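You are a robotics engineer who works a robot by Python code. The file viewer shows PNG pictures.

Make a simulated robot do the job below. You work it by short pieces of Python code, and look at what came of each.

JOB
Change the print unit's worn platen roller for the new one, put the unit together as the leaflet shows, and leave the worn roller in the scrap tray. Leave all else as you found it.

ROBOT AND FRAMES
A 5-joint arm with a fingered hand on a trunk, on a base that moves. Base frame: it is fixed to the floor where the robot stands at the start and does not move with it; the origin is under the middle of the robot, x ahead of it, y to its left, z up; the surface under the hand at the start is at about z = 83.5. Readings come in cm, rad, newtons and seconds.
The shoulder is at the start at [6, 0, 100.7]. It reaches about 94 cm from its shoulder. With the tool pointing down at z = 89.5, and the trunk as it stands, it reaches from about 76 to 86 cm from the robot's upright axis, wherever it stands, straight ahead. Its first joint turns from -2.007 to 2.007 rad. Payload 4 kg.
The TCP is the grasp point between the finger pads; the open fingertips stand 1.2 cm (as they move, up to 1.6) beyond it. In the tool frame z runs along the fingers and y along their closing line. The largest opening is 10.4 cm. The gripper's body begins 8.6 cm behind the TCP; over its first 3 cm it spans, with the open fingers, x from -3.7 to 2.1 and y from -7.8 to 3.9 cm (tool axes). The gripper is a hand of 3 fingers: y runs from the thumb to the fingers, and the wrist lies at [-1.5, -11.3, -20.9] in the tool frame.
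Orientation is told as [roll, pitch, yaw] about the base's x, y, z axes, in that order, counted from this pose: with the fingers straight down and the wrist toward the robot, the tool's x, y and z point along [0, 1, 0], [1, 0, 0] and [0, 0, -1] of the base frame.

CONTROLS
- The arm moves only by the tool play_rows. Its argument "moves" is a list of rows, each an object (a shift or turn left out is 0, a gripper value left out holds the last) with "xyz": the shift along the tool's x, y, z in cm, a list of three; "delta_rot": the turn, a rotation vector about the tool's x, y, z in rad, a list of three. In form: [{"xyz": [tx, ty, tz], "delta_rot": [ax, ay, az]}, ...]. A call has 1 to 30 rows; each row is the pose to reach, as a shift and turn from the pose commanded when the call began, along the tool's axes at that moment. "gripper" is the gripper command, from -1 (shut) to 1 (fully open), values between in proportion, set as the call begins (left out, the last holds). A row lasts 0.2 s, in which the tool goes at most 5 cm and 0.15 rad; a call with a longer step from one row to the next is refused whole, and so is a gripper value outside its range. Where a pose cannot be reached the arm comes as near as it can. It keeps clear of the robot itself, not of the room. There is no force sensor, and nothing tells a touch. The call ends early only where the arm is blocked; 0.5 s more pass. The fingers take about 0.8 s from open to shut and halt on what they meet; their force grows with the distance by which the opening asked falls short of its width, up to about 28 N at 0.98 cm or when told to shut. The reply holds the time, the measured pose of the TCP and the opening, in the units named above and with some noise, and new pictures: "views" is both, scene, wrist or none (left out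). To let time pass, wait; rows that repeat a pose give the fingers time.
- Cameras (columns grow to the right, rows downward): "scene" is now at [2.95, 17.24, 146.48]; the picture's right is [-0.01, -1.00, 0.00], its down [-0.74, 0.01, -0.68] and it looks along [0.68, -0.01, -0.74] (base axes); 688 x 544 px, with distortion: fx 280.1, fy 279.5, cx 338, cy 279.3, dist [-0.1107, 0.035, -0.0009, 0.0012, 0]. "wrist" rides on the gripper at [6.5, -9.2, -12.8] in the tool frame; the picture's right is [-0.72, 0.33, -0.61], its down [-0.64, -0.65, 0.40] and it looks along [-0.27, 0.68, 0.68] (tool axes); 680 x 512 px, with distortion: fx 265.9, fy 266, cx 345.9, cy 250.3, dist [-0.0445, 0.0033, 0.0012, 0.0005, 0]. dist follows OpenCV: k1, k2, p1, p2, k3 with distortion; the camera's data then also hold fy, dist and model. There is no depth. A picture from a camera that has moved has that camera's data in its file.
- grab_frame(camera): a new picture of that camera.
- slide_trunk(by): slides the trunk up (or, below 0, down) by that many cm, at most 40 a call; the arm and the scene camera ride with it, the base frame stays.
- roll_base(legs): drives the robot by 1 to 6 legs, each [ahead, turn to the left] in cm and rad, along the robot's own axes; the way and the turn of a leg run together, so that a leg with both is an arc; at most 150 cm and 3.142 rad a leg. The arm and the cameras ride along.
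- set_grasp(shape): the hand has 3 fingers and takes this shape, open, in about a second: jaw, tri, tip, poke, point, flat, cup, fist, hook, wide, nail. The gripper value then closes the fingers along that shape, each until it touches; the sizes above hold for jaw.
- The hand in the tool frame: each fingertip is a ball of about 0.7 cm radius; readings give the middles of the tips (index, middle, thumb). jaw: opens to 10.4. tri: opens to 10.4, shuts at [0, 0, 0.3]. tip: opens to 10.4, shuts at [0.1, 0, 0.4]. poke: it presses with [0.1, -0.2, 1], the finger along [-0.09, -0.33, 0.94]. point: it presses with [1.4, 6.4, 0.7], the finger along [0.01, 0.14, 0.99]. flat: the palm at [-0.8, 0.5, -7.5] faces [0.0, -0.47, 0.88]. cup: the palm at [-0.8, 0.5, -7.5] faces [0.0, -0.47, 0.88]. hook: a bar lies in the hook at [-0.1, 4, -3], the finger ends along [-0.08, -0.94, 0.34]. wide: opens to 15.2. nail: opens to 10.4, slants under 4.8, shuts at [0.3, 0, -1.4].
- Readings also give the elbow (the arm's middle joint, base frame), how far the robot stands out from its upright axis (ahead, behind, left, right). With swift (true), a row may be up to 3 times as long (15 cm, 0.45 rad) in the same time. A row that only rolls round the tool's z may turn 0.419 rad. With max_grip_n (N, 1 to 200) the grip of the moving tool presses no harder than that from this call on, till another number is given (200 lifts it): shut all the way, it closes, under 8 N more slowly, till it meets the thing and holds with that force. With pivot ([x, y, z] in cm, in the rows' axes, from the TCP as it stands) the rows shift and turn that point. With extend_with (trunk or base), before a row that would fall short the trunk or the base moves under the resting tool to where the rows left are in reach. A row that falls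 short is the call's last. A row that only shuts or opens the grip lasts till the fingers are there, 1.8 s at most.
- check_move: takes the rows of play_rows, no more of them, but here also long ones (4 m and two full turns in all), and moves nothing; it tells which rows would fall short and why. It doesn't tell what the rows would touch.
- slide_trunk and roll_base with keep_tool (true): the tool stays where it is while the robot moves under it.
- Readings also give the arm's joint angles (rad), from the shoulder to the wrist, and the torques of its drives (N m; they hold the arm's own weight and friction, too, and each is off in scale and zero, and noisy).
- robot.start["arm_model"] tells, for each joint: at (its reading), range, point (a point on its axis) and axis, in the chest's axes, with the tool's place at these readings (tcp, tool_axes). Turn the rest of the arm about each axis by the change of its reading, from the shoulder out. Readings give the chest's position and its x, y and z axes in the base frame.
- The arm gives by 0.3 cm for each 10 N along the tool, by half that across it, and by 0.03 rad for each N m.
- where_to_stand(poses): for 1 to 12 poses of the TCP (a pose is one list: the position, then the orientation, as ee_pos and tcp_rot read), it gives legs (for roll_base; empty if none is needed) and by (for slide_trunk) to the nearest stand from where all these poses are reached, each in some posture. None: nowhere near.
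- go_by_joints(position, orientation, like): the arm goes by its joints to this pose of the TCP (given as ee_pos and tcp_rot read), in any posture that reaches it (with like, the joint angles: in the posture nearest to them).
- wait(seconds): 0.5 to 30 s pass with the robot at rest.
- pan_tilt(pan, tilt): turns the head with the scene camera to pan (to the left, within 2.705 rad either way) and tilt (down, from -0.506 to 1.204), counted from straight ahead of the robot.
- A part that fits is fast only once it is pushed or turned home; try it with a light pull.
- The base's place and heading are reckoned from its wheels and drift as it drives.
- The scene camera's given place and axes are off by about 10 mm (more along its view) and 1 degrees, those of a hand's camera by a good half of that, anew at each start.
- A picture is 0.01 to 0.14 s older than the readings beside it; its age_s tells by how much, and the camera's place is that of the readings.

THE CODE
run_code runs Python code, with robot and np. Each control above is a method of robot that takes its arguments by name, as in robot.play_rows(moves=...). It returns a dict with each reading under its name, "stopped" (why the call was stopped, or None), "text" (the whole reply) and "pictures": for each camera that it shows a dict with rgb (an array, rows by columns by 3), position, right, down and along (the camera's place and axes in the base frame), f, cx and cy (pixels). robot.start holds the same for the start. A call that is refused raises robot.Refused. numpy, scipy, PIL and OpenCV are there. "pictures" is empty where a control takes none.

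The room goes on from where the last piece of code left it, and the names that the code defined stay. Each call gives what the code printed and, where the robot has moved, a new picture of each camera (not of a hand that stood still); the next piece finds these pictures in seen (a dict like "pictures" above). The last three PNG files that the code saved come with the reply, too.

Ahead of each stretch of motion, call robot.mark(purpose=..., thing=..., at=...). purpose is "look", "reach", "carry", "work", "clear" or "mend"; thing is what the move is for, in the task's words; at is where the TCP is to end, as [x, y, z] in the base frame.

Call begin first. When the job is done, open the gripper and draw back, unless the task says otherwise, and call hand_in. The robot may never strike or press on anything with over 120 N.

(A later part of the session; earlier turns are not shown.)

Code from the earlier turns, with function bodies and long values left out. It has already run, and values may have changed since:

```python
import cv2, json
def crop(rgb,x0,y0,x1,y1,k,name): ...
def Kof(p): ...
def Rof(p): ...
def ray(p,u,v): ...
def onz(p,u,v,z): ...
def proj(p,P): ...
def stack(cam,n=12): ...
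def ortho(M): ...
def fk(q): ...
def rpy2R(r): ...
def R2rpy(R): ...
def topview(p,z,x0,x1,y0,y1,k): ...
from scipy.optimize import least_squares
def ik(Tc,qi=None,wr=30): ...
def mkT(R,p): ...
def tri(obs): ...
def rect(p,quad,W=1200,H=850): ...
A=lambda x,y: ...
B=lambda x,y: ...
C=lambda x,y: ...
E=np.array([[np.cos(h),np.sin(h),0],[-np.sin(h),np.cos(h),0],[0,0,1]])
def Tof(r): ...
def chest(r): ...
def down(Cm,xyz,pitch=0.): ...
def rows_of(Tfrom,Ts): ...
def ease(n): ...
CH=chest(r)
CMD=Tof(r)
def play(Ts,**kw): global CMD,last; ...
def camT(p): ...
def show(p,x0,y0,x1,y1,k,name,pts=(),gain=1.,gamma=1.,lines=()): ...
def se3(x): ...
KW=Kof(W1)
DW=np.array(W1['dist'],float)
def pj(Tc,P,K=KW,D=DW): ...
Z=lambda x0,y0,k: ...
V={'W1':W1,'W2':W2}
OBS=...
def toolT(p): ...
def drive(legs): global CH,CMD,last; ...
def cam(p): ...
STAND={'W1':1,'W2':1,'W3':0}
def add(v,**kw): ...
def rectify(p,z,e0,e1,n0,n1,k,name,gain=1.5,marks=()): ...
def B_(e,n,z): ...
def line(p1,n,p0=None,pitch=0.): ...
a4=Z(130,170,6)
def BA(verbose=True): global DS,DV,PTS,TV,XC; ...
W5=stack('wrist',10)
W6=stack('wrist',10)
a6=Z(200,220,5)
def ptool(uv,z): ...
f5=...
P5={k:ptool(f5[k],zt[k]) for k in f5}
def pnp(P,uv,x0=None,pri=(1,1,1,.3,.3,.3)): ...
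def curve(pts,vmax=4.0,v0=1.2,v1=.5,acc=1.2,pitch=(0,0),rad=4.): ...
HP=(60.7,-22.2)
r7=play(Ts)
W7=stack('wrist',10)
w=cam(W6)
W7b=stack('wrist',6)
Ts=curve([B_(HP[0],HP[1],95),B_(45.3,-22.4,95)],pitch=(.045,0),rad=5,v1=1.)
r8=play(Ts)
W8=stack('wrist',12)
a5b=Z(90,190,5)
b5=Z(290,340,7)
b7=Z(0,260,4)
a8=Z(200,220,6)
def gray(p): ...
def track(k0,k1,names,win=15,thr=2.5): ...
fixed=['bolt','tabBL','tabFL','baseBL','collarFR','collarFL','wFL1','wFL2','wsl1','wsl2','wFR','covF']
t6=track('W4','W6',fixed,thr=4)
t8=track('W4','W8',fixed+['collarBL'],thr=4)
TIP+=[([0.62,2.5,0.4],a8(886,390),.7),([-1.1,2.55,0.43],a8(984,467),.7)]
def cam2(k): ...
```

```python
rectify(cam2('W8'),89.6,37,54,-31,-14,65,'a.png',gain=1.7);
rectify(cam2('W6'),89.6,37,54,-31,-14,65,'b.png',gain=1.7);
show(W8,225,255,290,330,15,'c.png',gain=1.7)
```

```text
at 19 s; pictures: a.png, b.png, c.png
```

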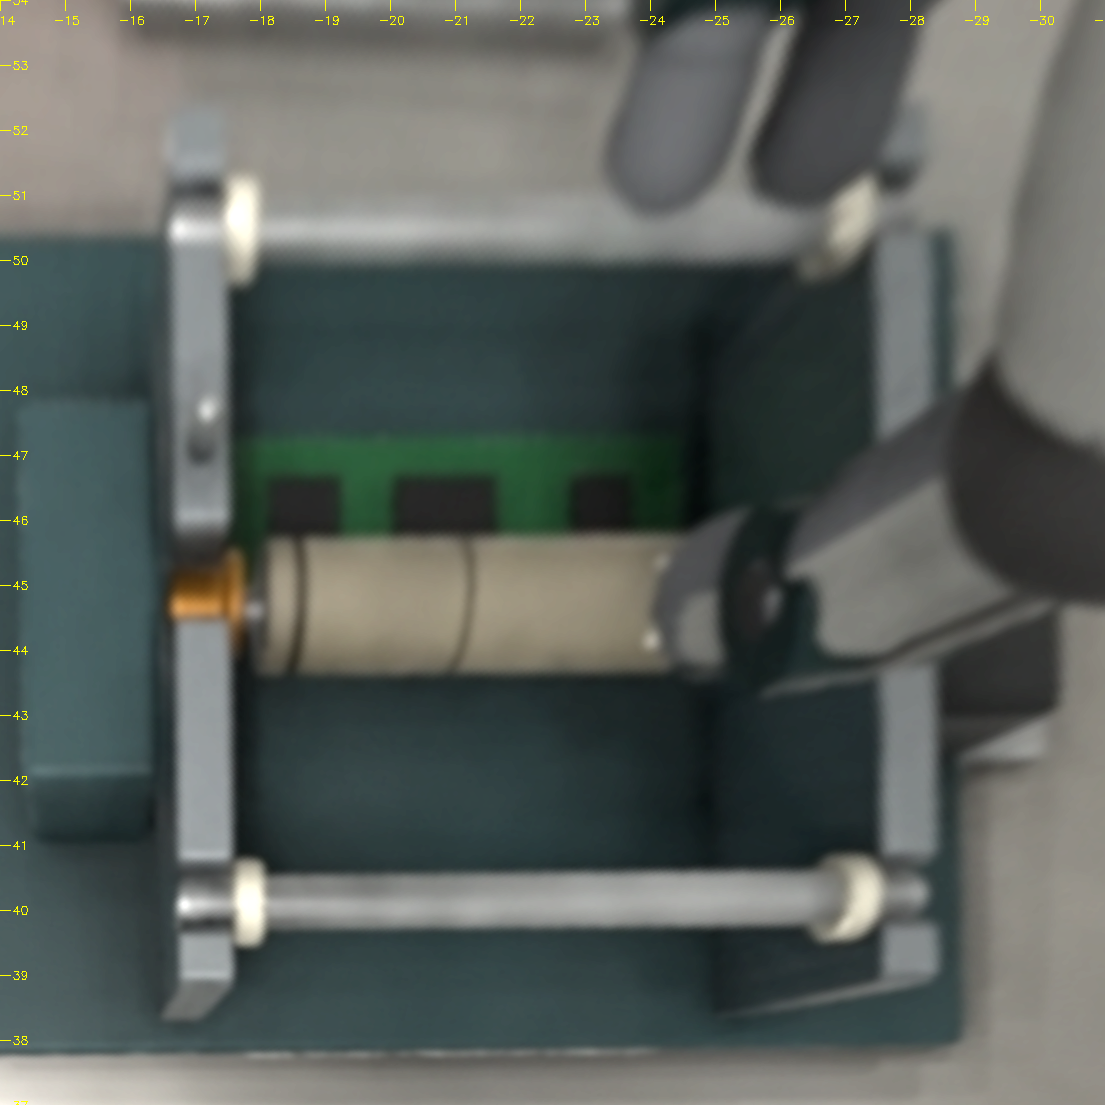

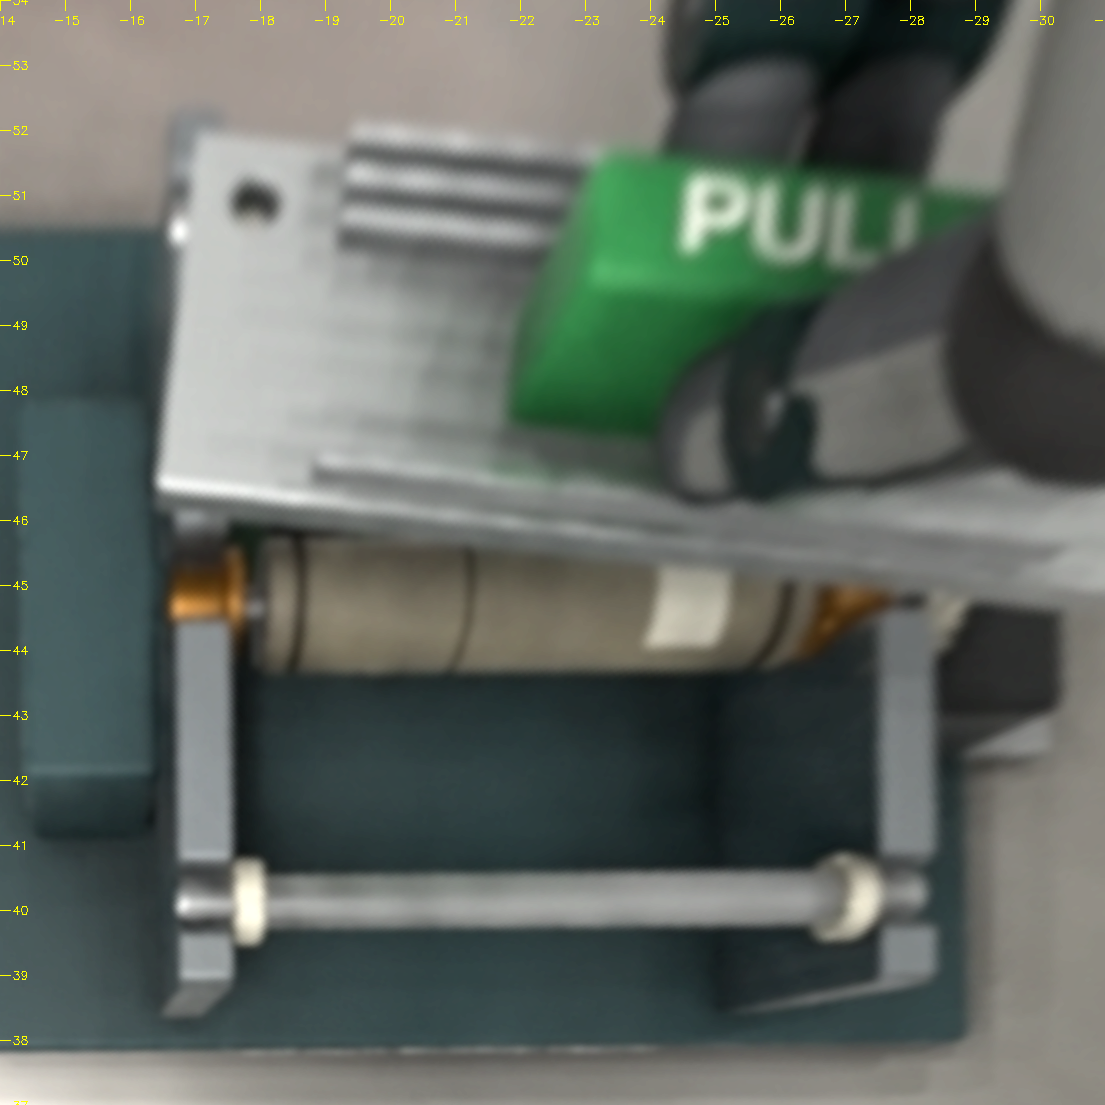

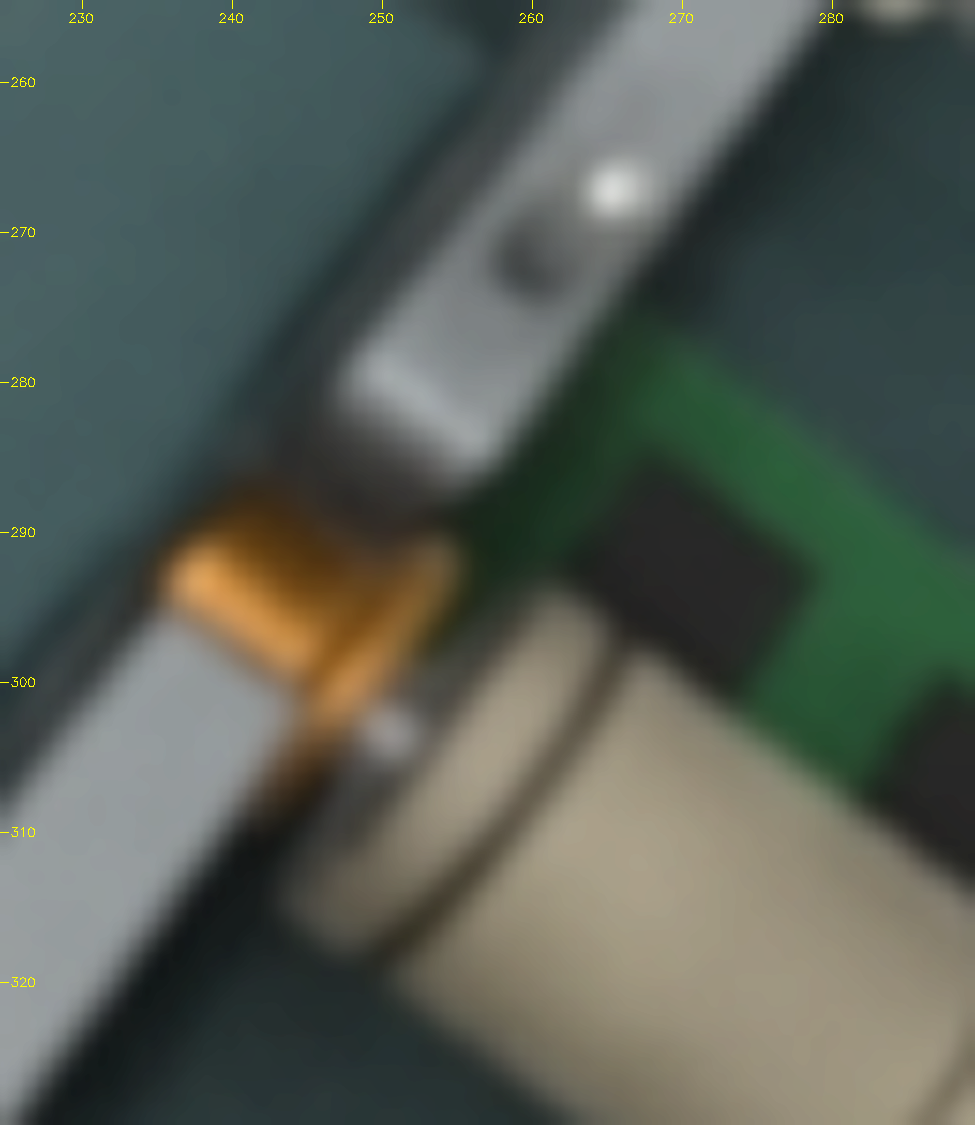

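```python
robot.mark(purpose="reach",thing="worn platen roller",at=[float(x) for x in B_(45.48,-22.4,88.4)])
r9=play(line(B_(45.48,-22.4,88.4),5))
W9=stack('wrist',10); print(r9['fingertips'], E@toolT(W9)[:3,3])
show(W9,230,190,450,420,5,'a.png',gain=1.7)
```

```text
stopped None | pos [ 45.419 -22.339  88.3  ] rot [-0.003, 0.0, 0.422] | err(tool) [ 0.062 -0.061  0.1  ] [-0.    -0.003 -0.003] | w 3.86 | tq [0.21, -6.8, 0.03, -5.08, -0.02, -0.51, 0.0] | chest z 100.69
[[0.63, 2.48, 0.4], [-1.11, 2.49, 0.44], [0.08, -2.72, 0.31]] [ 45.311 -22.468  88.281]
at 20 s; pictures: scene, wrist, a.png
```

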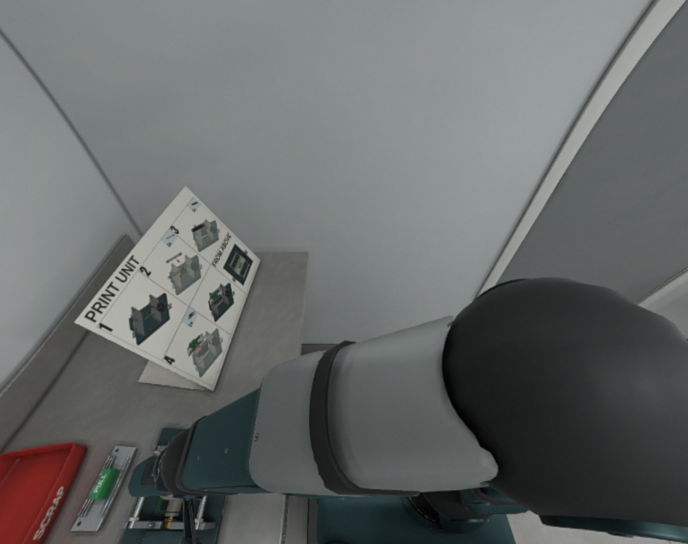

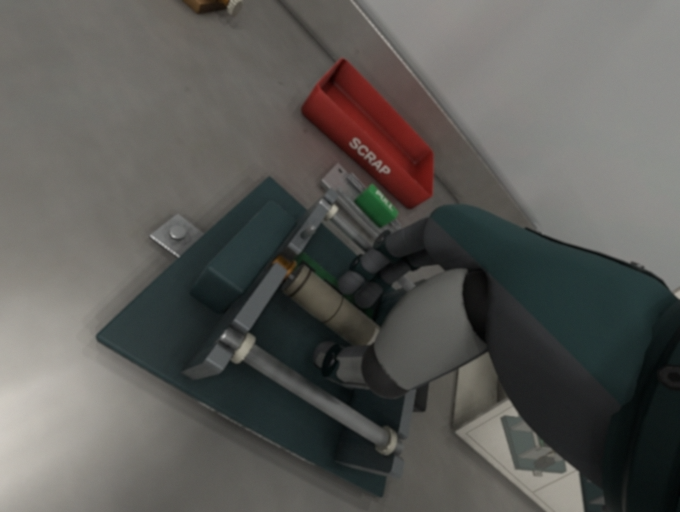

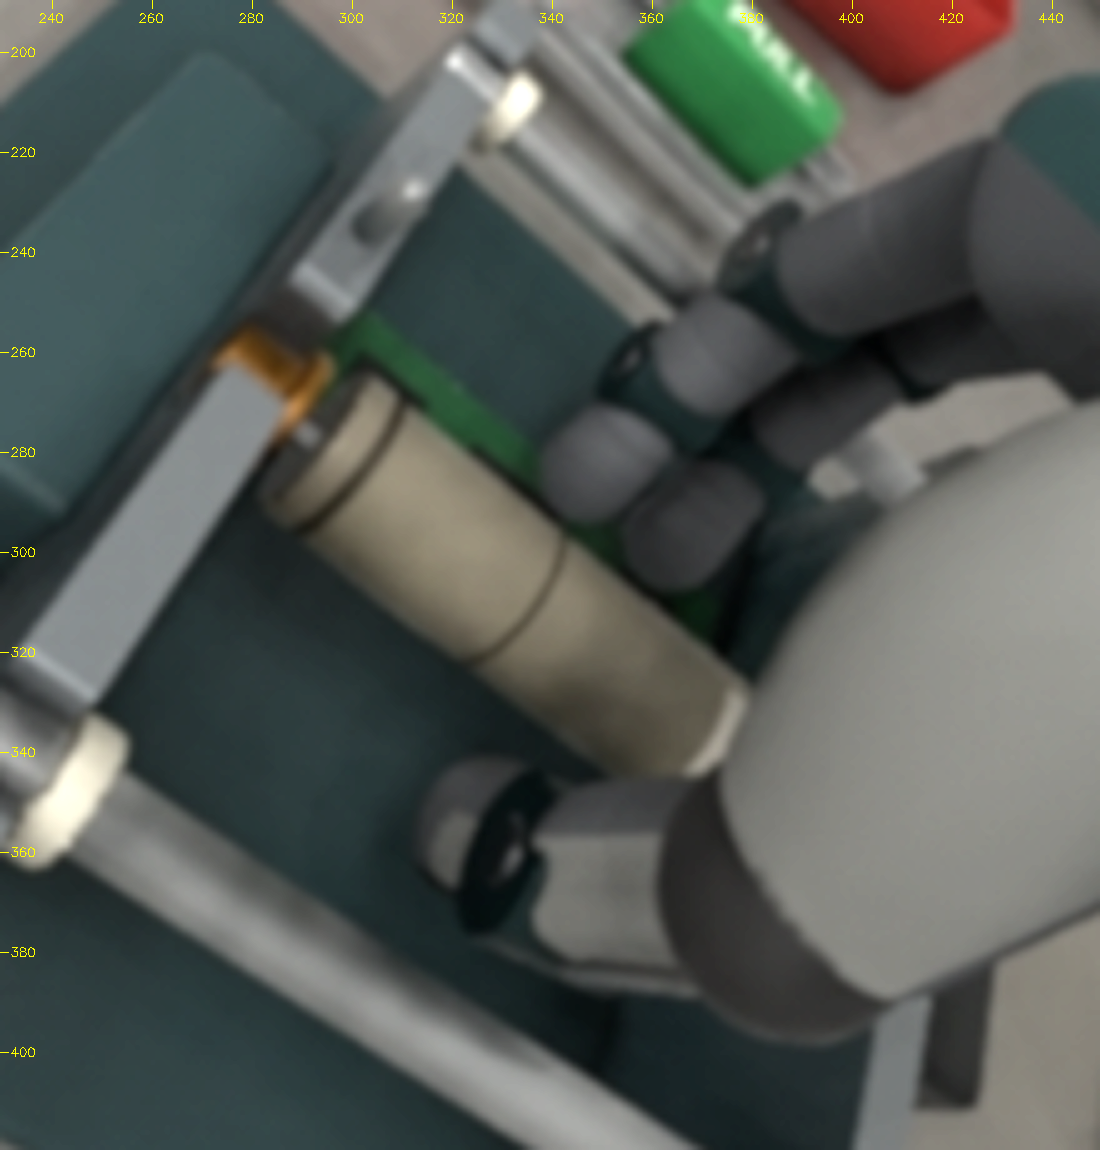

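```python
from scipy.ndimage import map_coordinates, gaussian_filter
a9=Z(230,190,5)
V['W9']=W9; STAND['W9']=0
add('W9',wsl1=a9(28,657),wsl2=a9(91,706),covF=a9(60,518),collarFL=a9(72,792),collarBL=a9(510,112),pinTop=a9(413,189),pinBase=a9(372,229),sl1=a9(293,271),sl2=a9(345,314),sl3=a9(226,364),sl4=a9(286,405))
c8=Z(225,255,15)
add('W8',pinTop=c8(612,190),pinBase=c8(537,260),sl1=c8(350,372),sl2=c8(482,465),sl3=c8(165,607),sl4=c8(300,700))
t9=track('W5','W9',['bolt','tabBL','tabFL','baseBL','baseFL'],thr=4,win=11); print(t9); add('W9',**t9)
BA(False)
for n in ['pinTop','pinBase','sl1','sl2','sl3','sl4','wsl1','wsl2','bolt']: print(n,E@PTS[n])
def silh(O,A_,d,r_,t,side):
    C_=A_+np.outer(t,d); u=(O-A_)-d*((O-A_)@d); D_=np.linalg.norm(u); u/=D_; v=np.cross(d,u); ca=r_/D_
    return C_+r_*(u*ca+side*v*np.sqrt(1-ca*ca))
def edgepts(p,uv,nrm,rng=4,minc=2.0):
    g=gaussian_filter(p['rgb'].astype(float),(0.6,0.6,0)); out=[]
    ts=np.arange(-rng,rng+.01,.1)
    for q,n_ in zip(uv,nrm):
        xy=q+ts[:,None]*n_
        pr=np.stack([map_coordinates(g[...,c],[xy[:,1],xy[:,0]],order=3,mode='nearest') for c in range(3)],1)
        gr=np.linalg.norm(np.gradient(pr,.1,axis=0),axis=1); i=np.argmax(gr)
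        out.append(xy[i] if 1<i<len(ts)-2 and gr[i]>minc else [np.nan,np.nan])
    return np.array(out)
def cyl_edges(p,Tc,A_,d,r_,t,side,rng=4):
    uv=pj(Tc,silh(Tc[:3,3],A_,d,r_,t,side)); tg=uv[-1]-uv[0]; tg/=np.linalg.norm(tg)
    e=edgepts(p,uv,[np.array([-tg[1],tg[0]])]*len(uv),rng); return e[~np.isnan(e[:,0])]
def rays(Tc,uv):
    n=cv2.undistortPointsIter(np.array(uv,float).reshape(-1,1,2),KW,DW,None,None,(3,100,1e-9))[:,0]
    d=np.c_[n,np.ones(len(n))]@Tc[:3,:3].T; return d/np.linalg.norm(d,axis=1)[:,None]
def raydist(Tc,uv,A_,d):
    R_=rays(Tc,uv); c=np.cross(R_,d); c/=np.linalg.norm(c,axis=1)[:,None]; return np.abs(c@(Tc[:3,3]-A_))
A0=B_(45.3,-22.5,88.27); d0=B_(-.012,1,0); ed=[]
for k,tt in (('W8',np.linspace(-1.2,3.4,16)),('W9',np.linspace(-1,3.4,16))):
    Tc=TV[k]@XC
    for sd in (1,-1): ed.append((Tc,cyl_edges(V[k],Tc,A0,d0,1.05,tt,sd)))
def f(x):
    A_=B_(x[0],-22.5,x[1]); d=B_(x[2],1,x[4]); d/=np.linalg.norm(d)
    return np.r_[np.concatenate([raydist(Tc,e,A_,d)-x[3] for Tc,e in ed])/.02,x[4]/.003]
R_=least_squares(f,[45.3,88.27,-.012,1.05,0],loss='soft_l1'); print('axis e,z,slope,r',R_.x,'rms',np.std(R_.fun)*.02,[len(e) for _,e in ed])
show(W9,260,230,400,370,8,'a.png',np.vstack([ed[2][1],ed[3][1]]),gain=1.7)
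```

```text
{'bolt': (176.73245239257812, 232.17355346679688), 'tabBL': (177.23866271972656, 212.79019165039062), 'tabFL': (148.80230712890625, 235.6187744140625), 'baseBL': (268.82781982421875, 175.26577758789062), 'baseFL': (93.98896789550781, 337.11083984375)}
mount [-0.157 -1.01  -0.07  -0.005  0.001 -0.003] sd [0.057 0.071 0.137 0.003 0.003 0.004] stands [[-0.101  0.358 -0.003]]
dv {'W1': [-0.032, -0.022, 0.026, 0.0, -0.001, 0.0], 'W2': [0.024, 0.032, 0.031, -0.0, 0.001, -0.001], 'W3': [-0.031, -0.023, 0.051, 0.0, 0.001, 0.001], 'W4': [0.031, 0.04, -0.046, -0.0, 0.001, 0.0], 'W5': [-0.082, -0.005, -0.001, 0.001, -0.0, -0.001], 'W7': [0.055, 0.033, 0.034, -0.0, -0.0, 0.0], 'W8': [0.044, -0.013, -0.066, -0.0, 0.0, 0.0], 'W6': [-0.041, -0.034, 0.007, 0.0, -0.001, -0.001], 'W9': [0.013, 0.003, -0.035, -0.0, -0.0, 0.0]}
pinTop [ 47.015 -17.068  90.684]
pinBase [ 46.993 -17.096  89.744]
sl1 [ 46.11  -16.722  89.303]
sl2 [ 46.221 -17.528  89.17 ]
sl3 [ 44.554 -16.734  89.339]
sl4 [ 44.498 -17.478  89.535]
wsl1 [ 40.659 -16.745  90.007]
wsl2 [ 40.757 -17.524  89.632]
bolt [ 45.121 -11.264  84.127]
axis e,z,slope,r [45.346 88.104 -0.009  1.038 -0.   ] rms 0.02889569729994303 [16, 16, 16, 16]
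at 20 s; pictures: a.png
```

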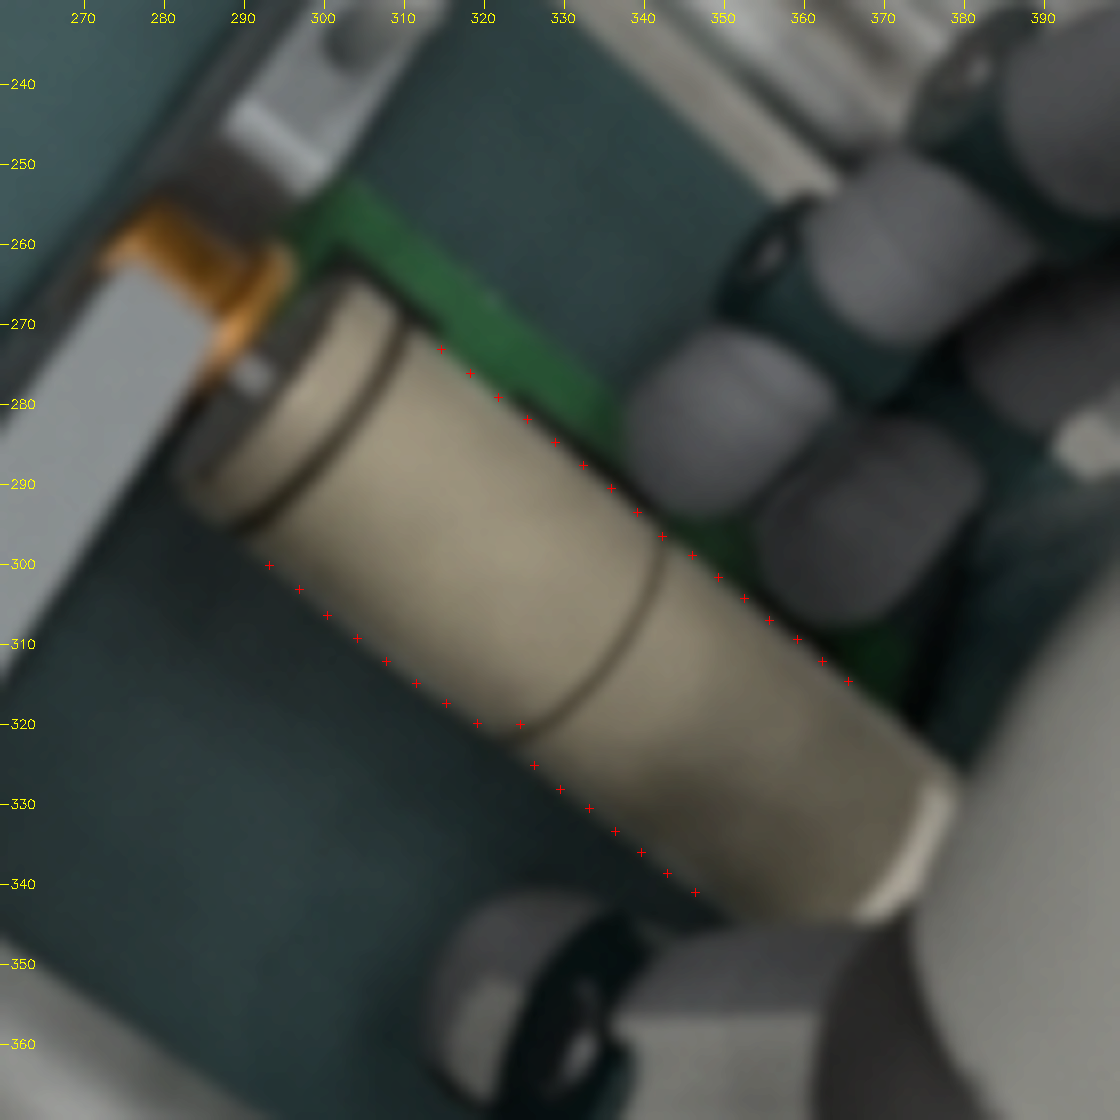

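```python
robot.mark(purpose="work",thing="worn platen roller: lift it out of its slots",at=[float(x) for x in B_(45.48,-22.4,93)])
r10=play([CMD.copy()],gripper=-1); W10=stack('wrist',8); print(r10['fingertips'], E@toolT(W10)[:3,3])
if 1.5<r10['grip_width']<2.4:
    r11=play([down(CH,B_(45.48,-22.4,88.4+dz)) for dz in (.25,.55,.9,1.3,1.8,2.4,3.1,3.9,4.6)])
    W11=stack('wrist',10); print(r11['fingertips'], E@toolT(W11)[:3,3])
    show(W11,230,210,450,420,5,'b.png',gain=1.7)
show(W10,230,210,450,420,5,'a.png',gain=1.7)
```

```text
stopped None | pos [ 45.374 -22.341  88.25 ] rot [-0.002, 0.002, 0.425] | err(tool) [ 0.06  -0.106  0.15 ] [ 0.002 -0.002 -0.006] | w 1.47 | tq [0.53, -7.29, 0.12, -6.34, -0.05, -0.7, -0.03] | chest z 100.69
[[0.07, 1.23, 0.28], [-1.1, 1.31, 0.32], [-0.14, -1.55, 0.21]] [ 45.264 -22.368  88.429]
at 22 s; pictures: scene, wrist, a.png
```

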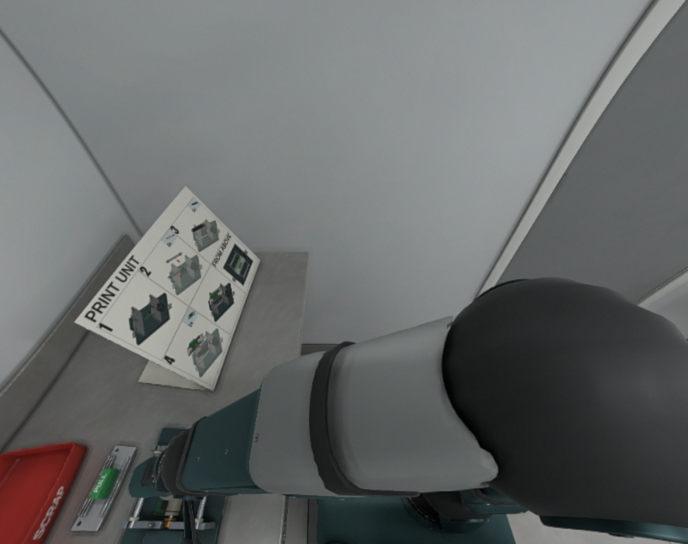

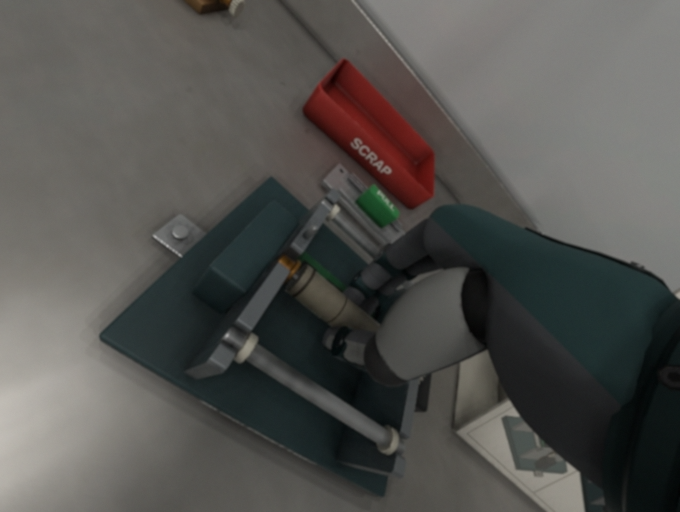

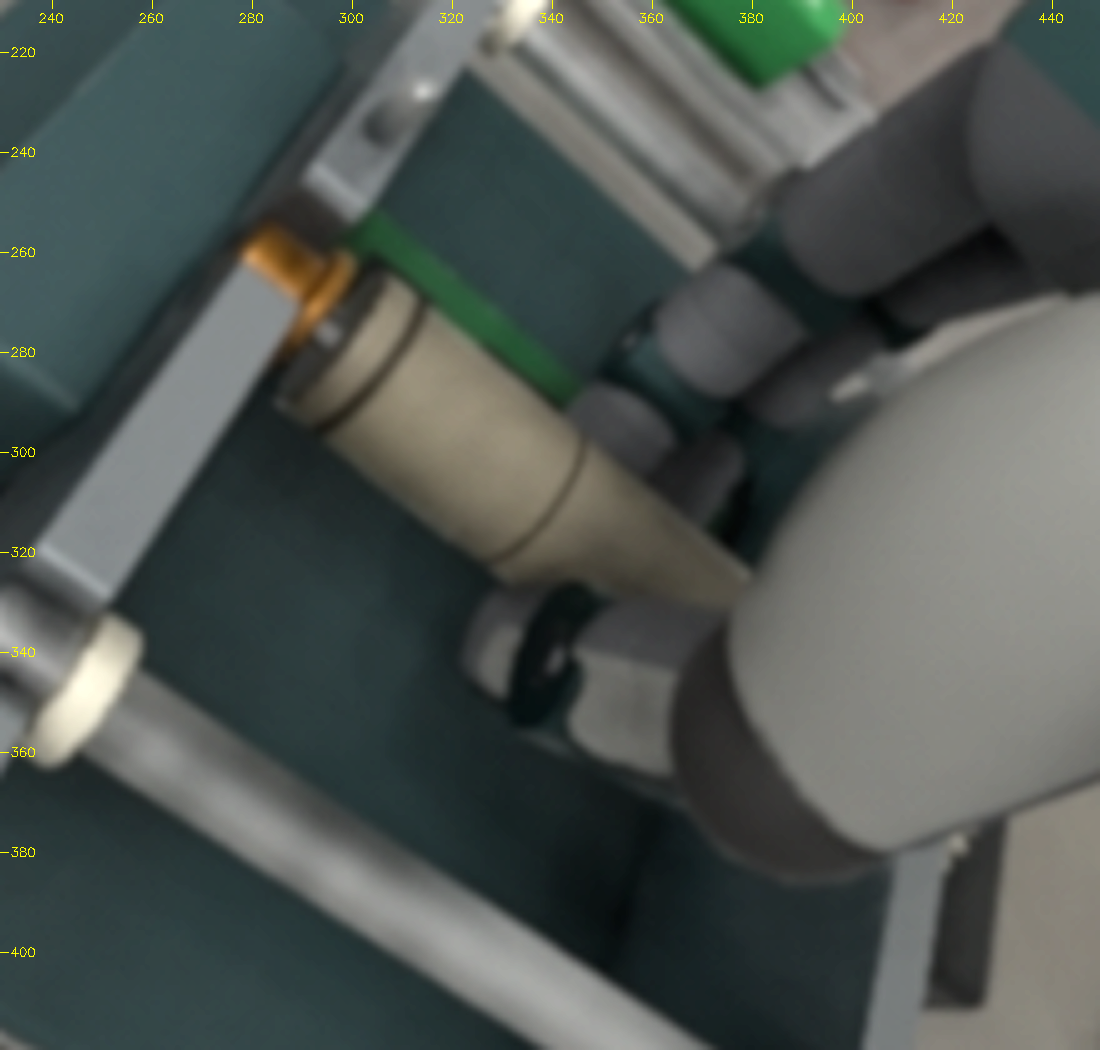

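```python
r11=play([down(CH,B_(45.48,-22.4,88.4+dz)) for dz in (.25,.55,.9,1.3,1.8,2.4,3.1,3.9,4.6)])
W11=stack('wrist',10); print(r11['fingertips'], E@toolT(W11)[:3,3])
show(W11,230,210,450,420,5,'b.png',gain=1.7)
```

```text
stopped None | pos [ 45.368 -22.305  92.91 ] rot [-0.002, 0.002, 0.423] | err(tool) [ 0.095 -0.112  0.09 ] [ 0.002 -0.002 -0.004] | w 1.33 | tq [0.16, -6.7, -0.21, -6.41, -0.04, -0.48, -0.05] | chest z 100.69
[[0.15, 1.3, 0.31], [-1.19, 1.16, 0.39], [-0.03, -1.53, 0.21]] [ 45.386 -22.45   92.979]
at 25 s; pictures: scene, wrist, b.png
```

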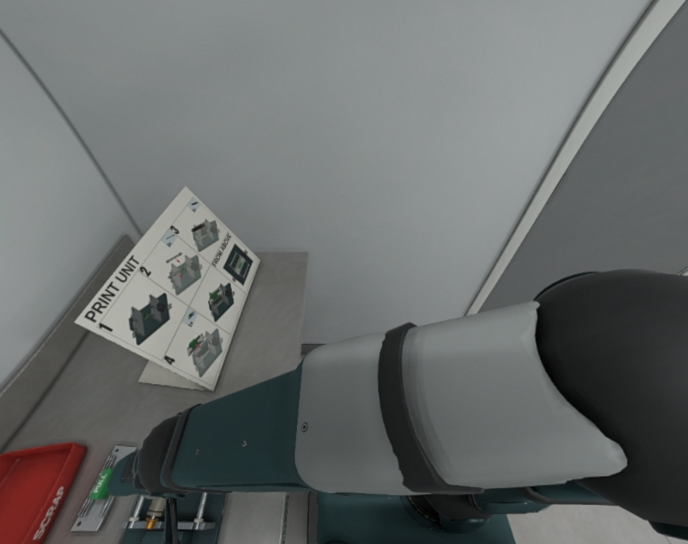

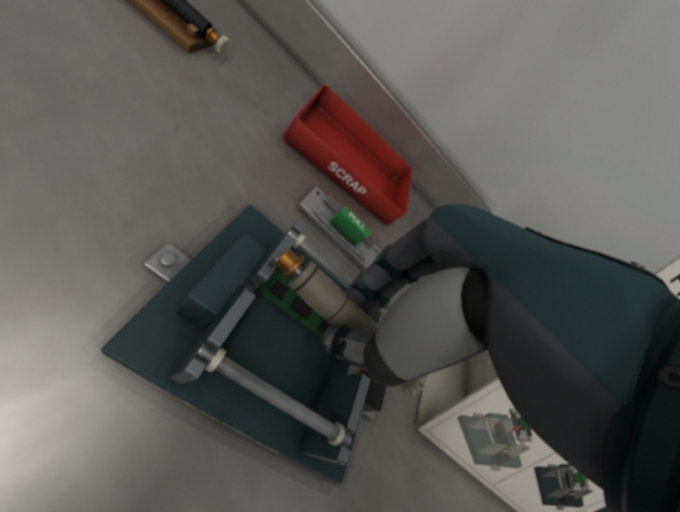

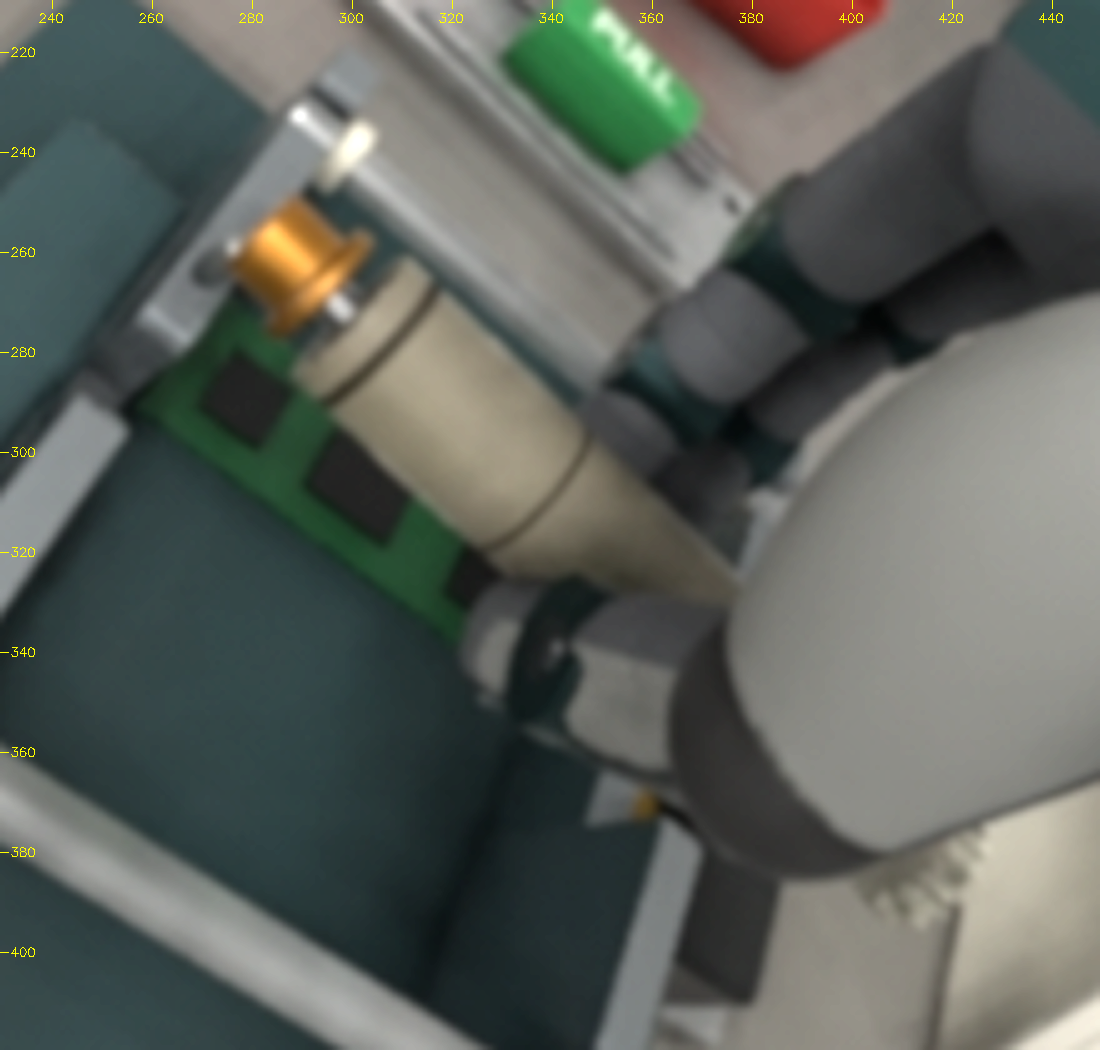

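```python
show(W11,325,335,440,425,10,'a.png',gain=2.0)
show(W11,235,240,320,315,13,'b.png',gain=1.7)
def inhand(p,x0=(0,.25,0,0),r_=1.04,tt=np.linspace(1.4,3.3,14),rng=5,zpri=(.25,.15),name=None):
    """roller axis in the tool frame: y0,z0 at x=0, dy/dx, dz/dx"""
    x=np.array(x0,float)
    for it in range(3):
        A_=np.array([0,x[0],x[1]]); d=np.array([1,x[2],x[3]]); d/=np.linalg.norm(d)
        es=[cyl_edges(p,XC,A_,d,r_,tt,sd,rng if it==0 else 2.5) for sd in (1,-1)]
        def f(x):
            A_=np.array([0,x[0],x[1]]); d=np.array([1,x[2],x[3]]); d/=np.linalg.norm(d)
            return np.r_[np.concatenate([raydist(XC,e,A_,d)-r_ for e in es])/.02,(x[1]-zpri[0])/zpri[1],x[3]/.05]
        R_=least_squares(f,x,loss='soft_l1'); x=R_.x
    print('in hand',x,'sd',np.sqrt(np.diag(np.linalg.inv(R_.jac.T@R_.jac))),'rms',np.std(R_.fun[:-2])*.02)
    if name: show(p,260,230,400,370,8,name,np.vstack(es),gain=1.7)
    return x
inhand(W10); inhand(W11,(0,.25,.07,0),name='c.png')
```

```text
in hand [0.134 0.185 0.021 0.002] sd [0.066 0.095 0.026 0.038] rms 0.006517344974493431
in hand [0.132 0.085 0.11  0.016] sd [0.08  0.109 0.032 0.044] rms 0.010064335894568684
at 25 s; pictures: a.png, b.png, c.png
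```

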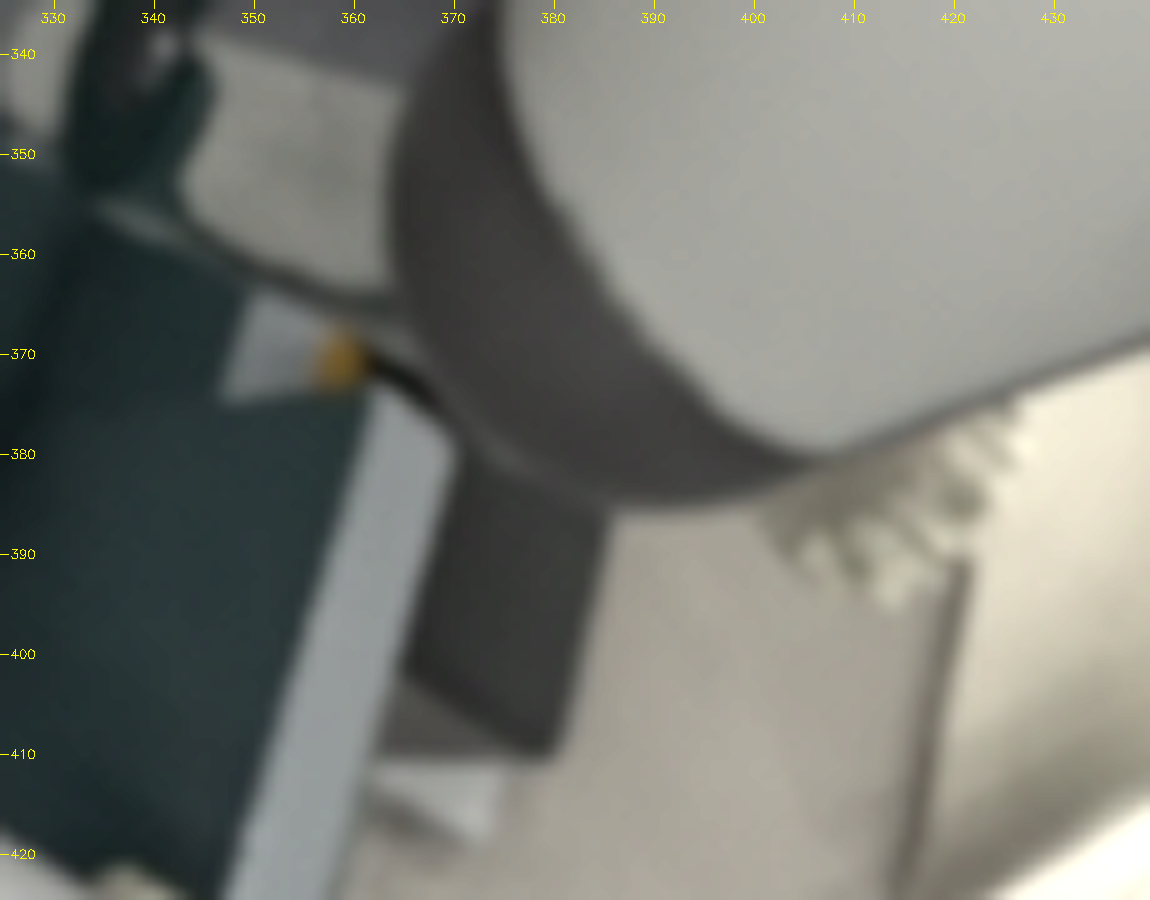

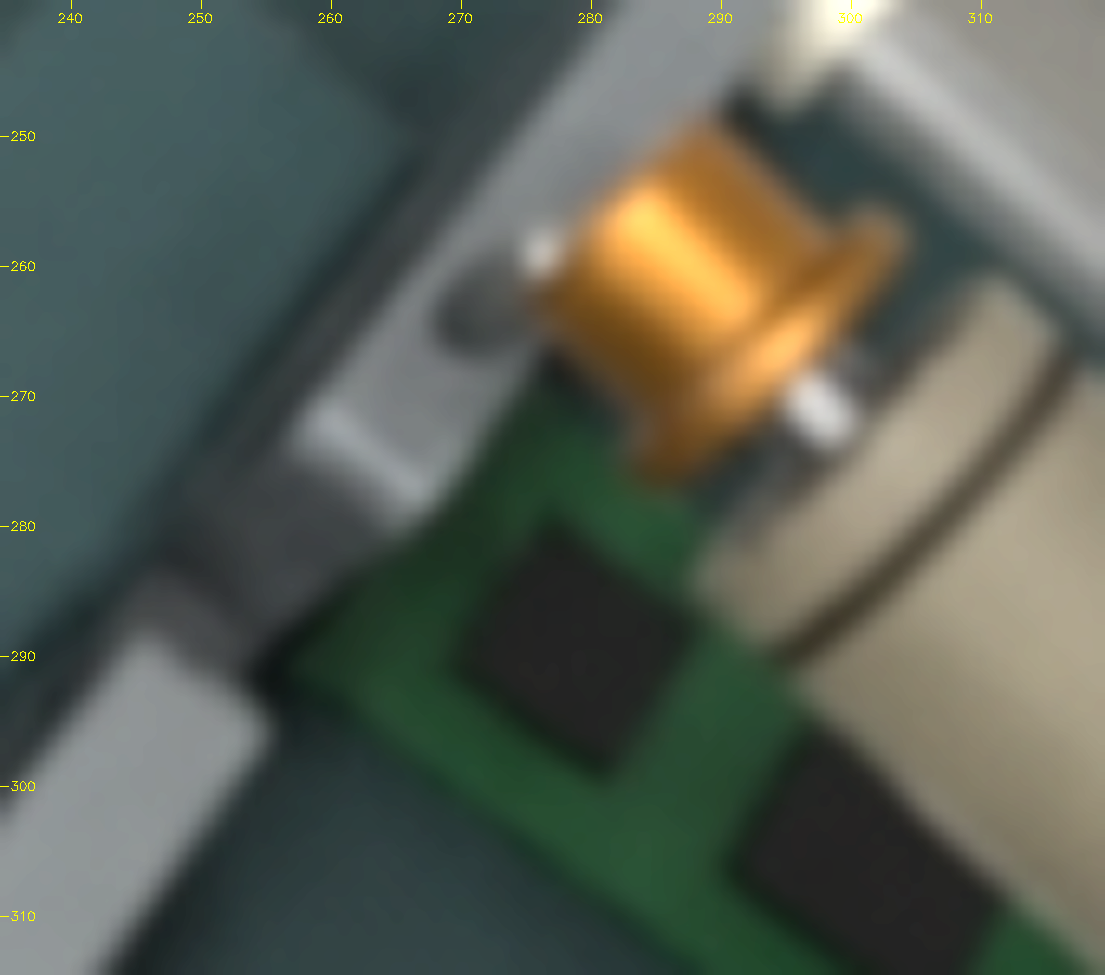

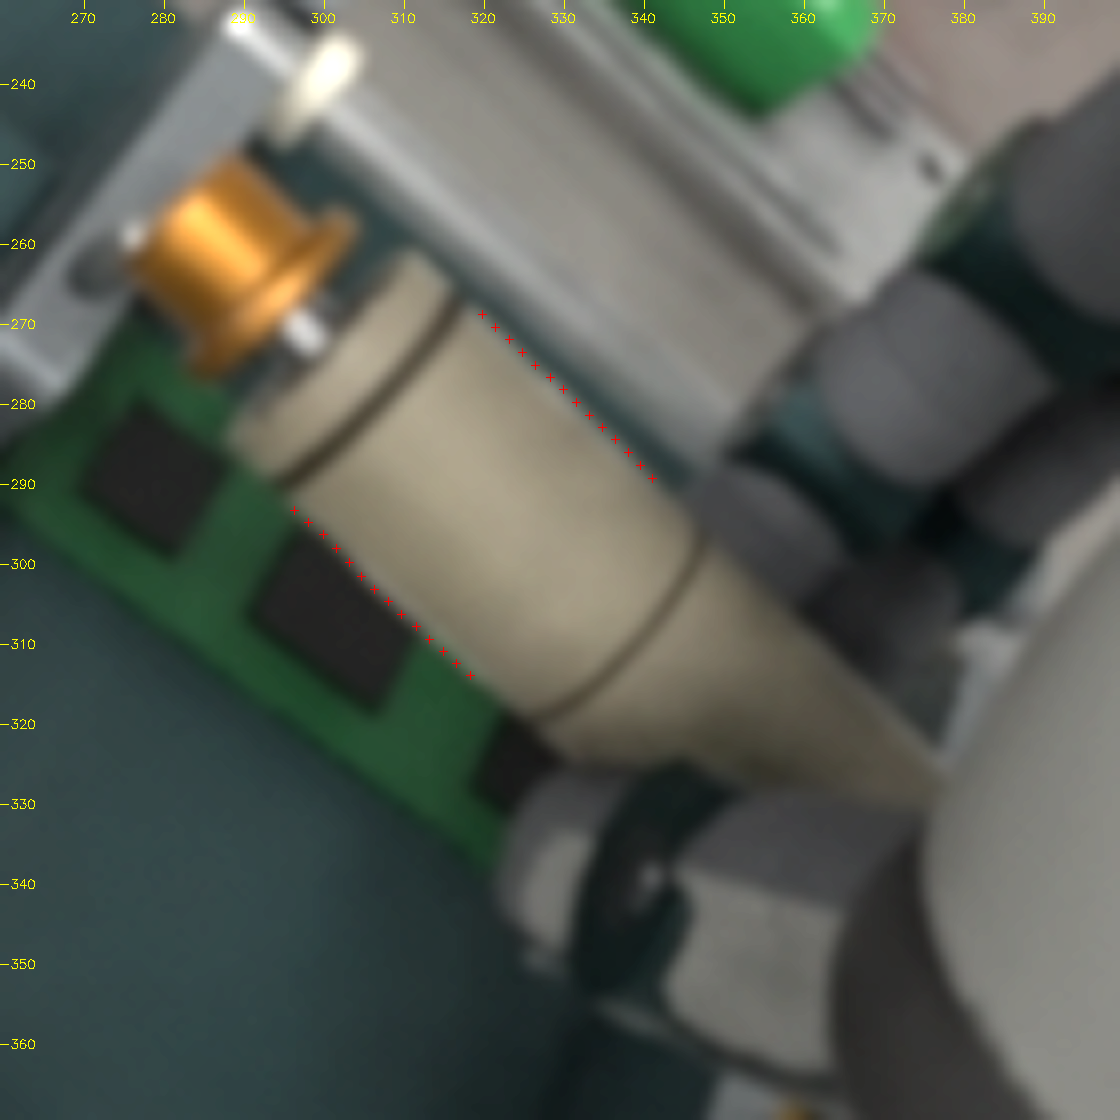

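```python
w=cam2('W8'); 
print('tray rim',[E@onz(w,u,v,87.7) for u,v in[(317,96),(403,175),(395,218),(289,127)]])
cs=np.array([E@onz(w,u,v,87.7) for u,v in[(317,96),(403,175),(395,218),(289,127)]]); print(cs.mean(0))
Ts=curve([B_(47,-22.2,95),B_(74.2,-17.8,95),B_(74.2,-17.8,85.45)],rad=5,v1=.7)
print(len(Ts),robot.check_move(moves=rows_of(CMD,Ts))['text'])
robot.mark(purpose="carry",thing="worn platen roller to the scrap tray",at=[float(x) for x in Ts[-1][:3,3]])
if np.linalg.norm(cs.mean(0)[:2]-[74.1,-17.8])<1.0:
    r12=play(Ts); W12=stack('wrist',8); show(W12,200,170,460,430,4,'a.png',gain=1.6)
```

```text
tray rim [array([77.746, -7.567, 87.7  ]), array([ 81.116, -26.618,  87.7  ]), array([ 69.159, -28.068,  87.7  ]), array([66.476, -9.043, 87.7  ])]
[ 73.624 -17.824  87.7  ]
14 every row is in reach
fingertips at the last pose, as now bent (base frame): [[76.0, 14.3, 85.1], [76.6, 13.1, 85.1], [73.6, 12.9, 85.2]]
stopped None | pos [ 74.041 -17.694  85.28 ] rot [-0.001, 0.001, 0.479] | err(tool) [ 0.116 -0.152  0.17 ] [ 0.001 -0.001  0.001] | w 1.32 | tq [0.42, -15.94, -0.13, -7.26, -0.06, -0.59, 0.0] | chest z 100.69
at 28 s; pictures: scene, wrist, a.png
```

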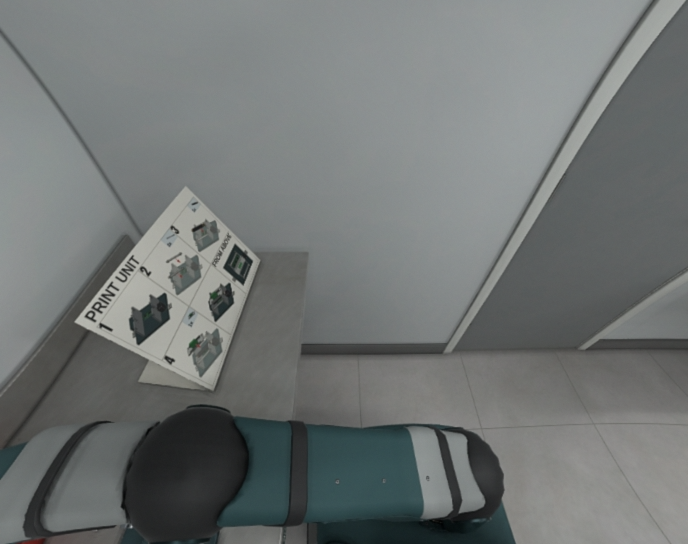

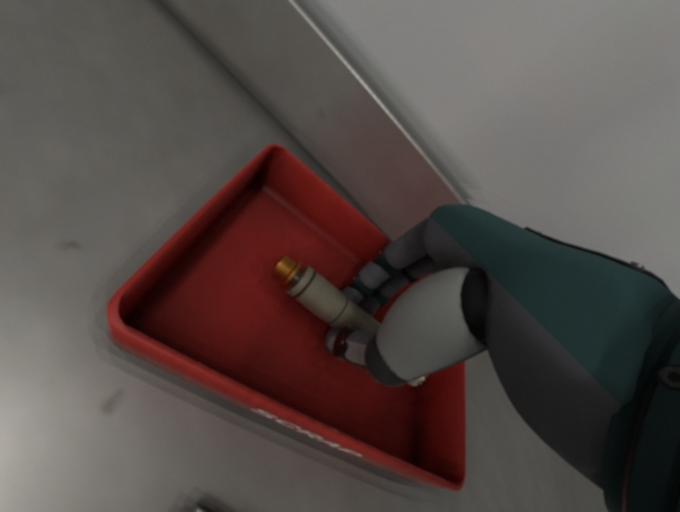

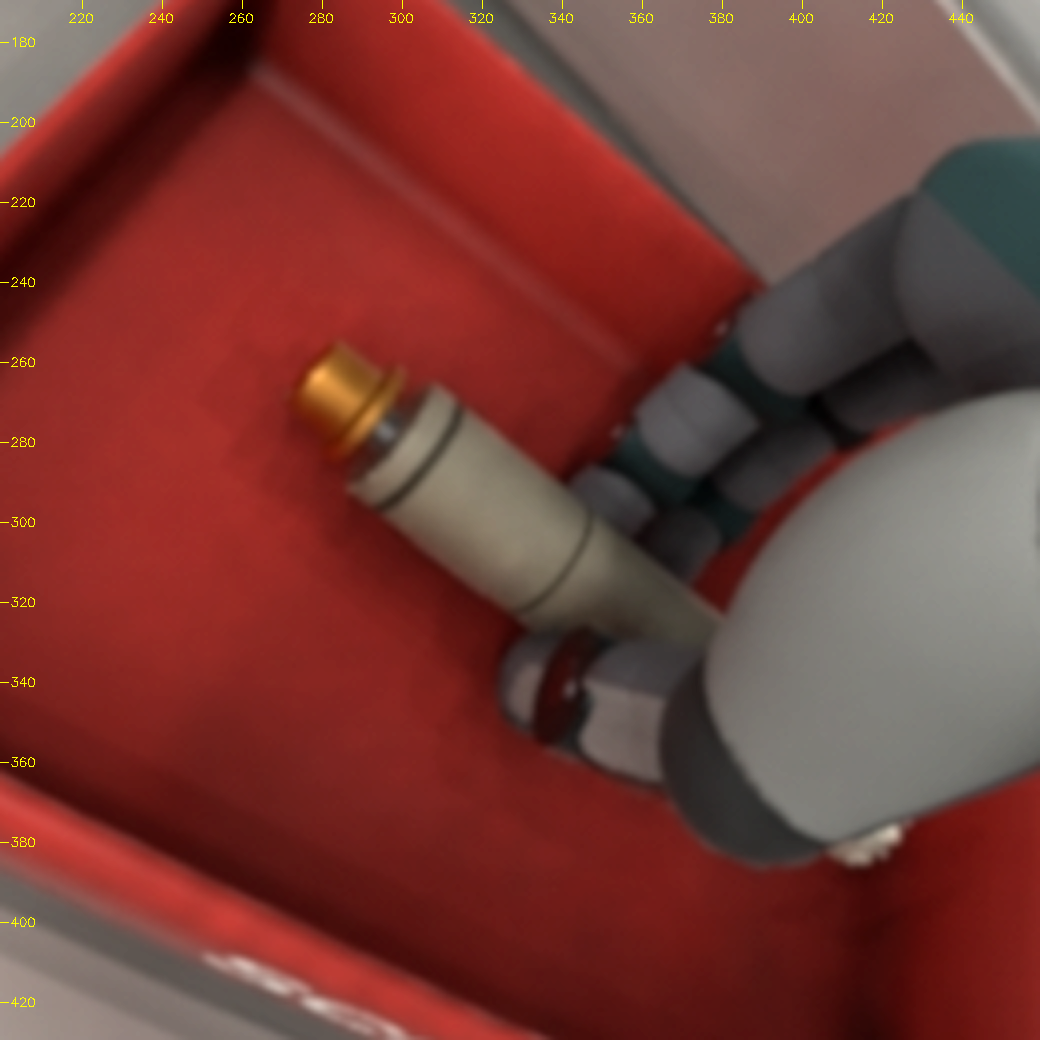

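```python
print(r12['fingertips'],r11['fingertips'],r10['fingertips'])
inhand(W12,(0.1,.2,.03,0),name='c.png')
f7=dict(FL=a6(208,314),BL=a6(403,94),FR=a6(921,878),hole=a6(416,167),gFL=a6(629,395),gBL=a6(665,316),fin1=a6(512,172),fin3=a6(469,229),fin4=a6(352,386))
x7=pnp([P5[k] for k in f7],[f7[k] for k in f7])
print(r12['text'])
```

```text
[[0.29, 1.23, 0.26], [-1.23, 1.39, 0.28], [-0.14, -1.51, 0.18]] [[0.15, 1.3, 0.31], [-1.19, 1.16, 0.39], [-0.03, -1.53, 0.21]] [[0.07, 1.23, 0.28], [-1.1, 1.31, 0.32], [-0.14, -1.55, 0.21]]
in hand [0.098 0.088 0.018 0.016] sd [0.075 0.111 0.03  0.043] rms 0.00942846924630686
pose [ 0.116  0.067  0.045  0.032 -0.003  0.048] sd [0.017 0.031 0.045 0.009 0.006 0.004] res px [ 0.4  0.2  0.4 -0.4 -0.   0.1  0.7 -0.3  0.  -0.3  0.1 -0.1 -0.3 -0.1
 -1.   0.7 -0.2  0.3]
time: 27.8
ee_pos: [74.89, 13.66, 85.28]
tcp_rot: [-0.001, 0.001, 0.479]
grip_width: 1.32
shape: jaw
fingertips: [[0.29, 1.23, 0.26], [-1.23, 1.39, 0.28], [-0.14, -1.51, 0.18]]
joint angles: [-1.599, 0.894, 0.0, 1.148, 0.0, 0.456, 0.002]
joint torques: [0.42, -15.94, -0.13, -7.26, -0.06, -0.59, 0.0]
elbow: [36.28, -8.3, 118.96]
joints allow a turn about the tool's z of: [0.0, 0.0]
trunk travel left (down, up): [-52.0, 47.0]
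robot x, y, heading: [7.82, -15.59, -1.117]
stands out: [28.6, 28.6, 78.8, 32.6]
chest position: [8.01, -16.19, 100.69]
chest axes: [[0.4376, -0.8992, 0.0], [0.8992, 0.4376, -0.0004], [0.0003, 0.0002, 1.0]]
head pan, tilt: [-0.007, 0.826]
at 28 s; pictures: c.png
```

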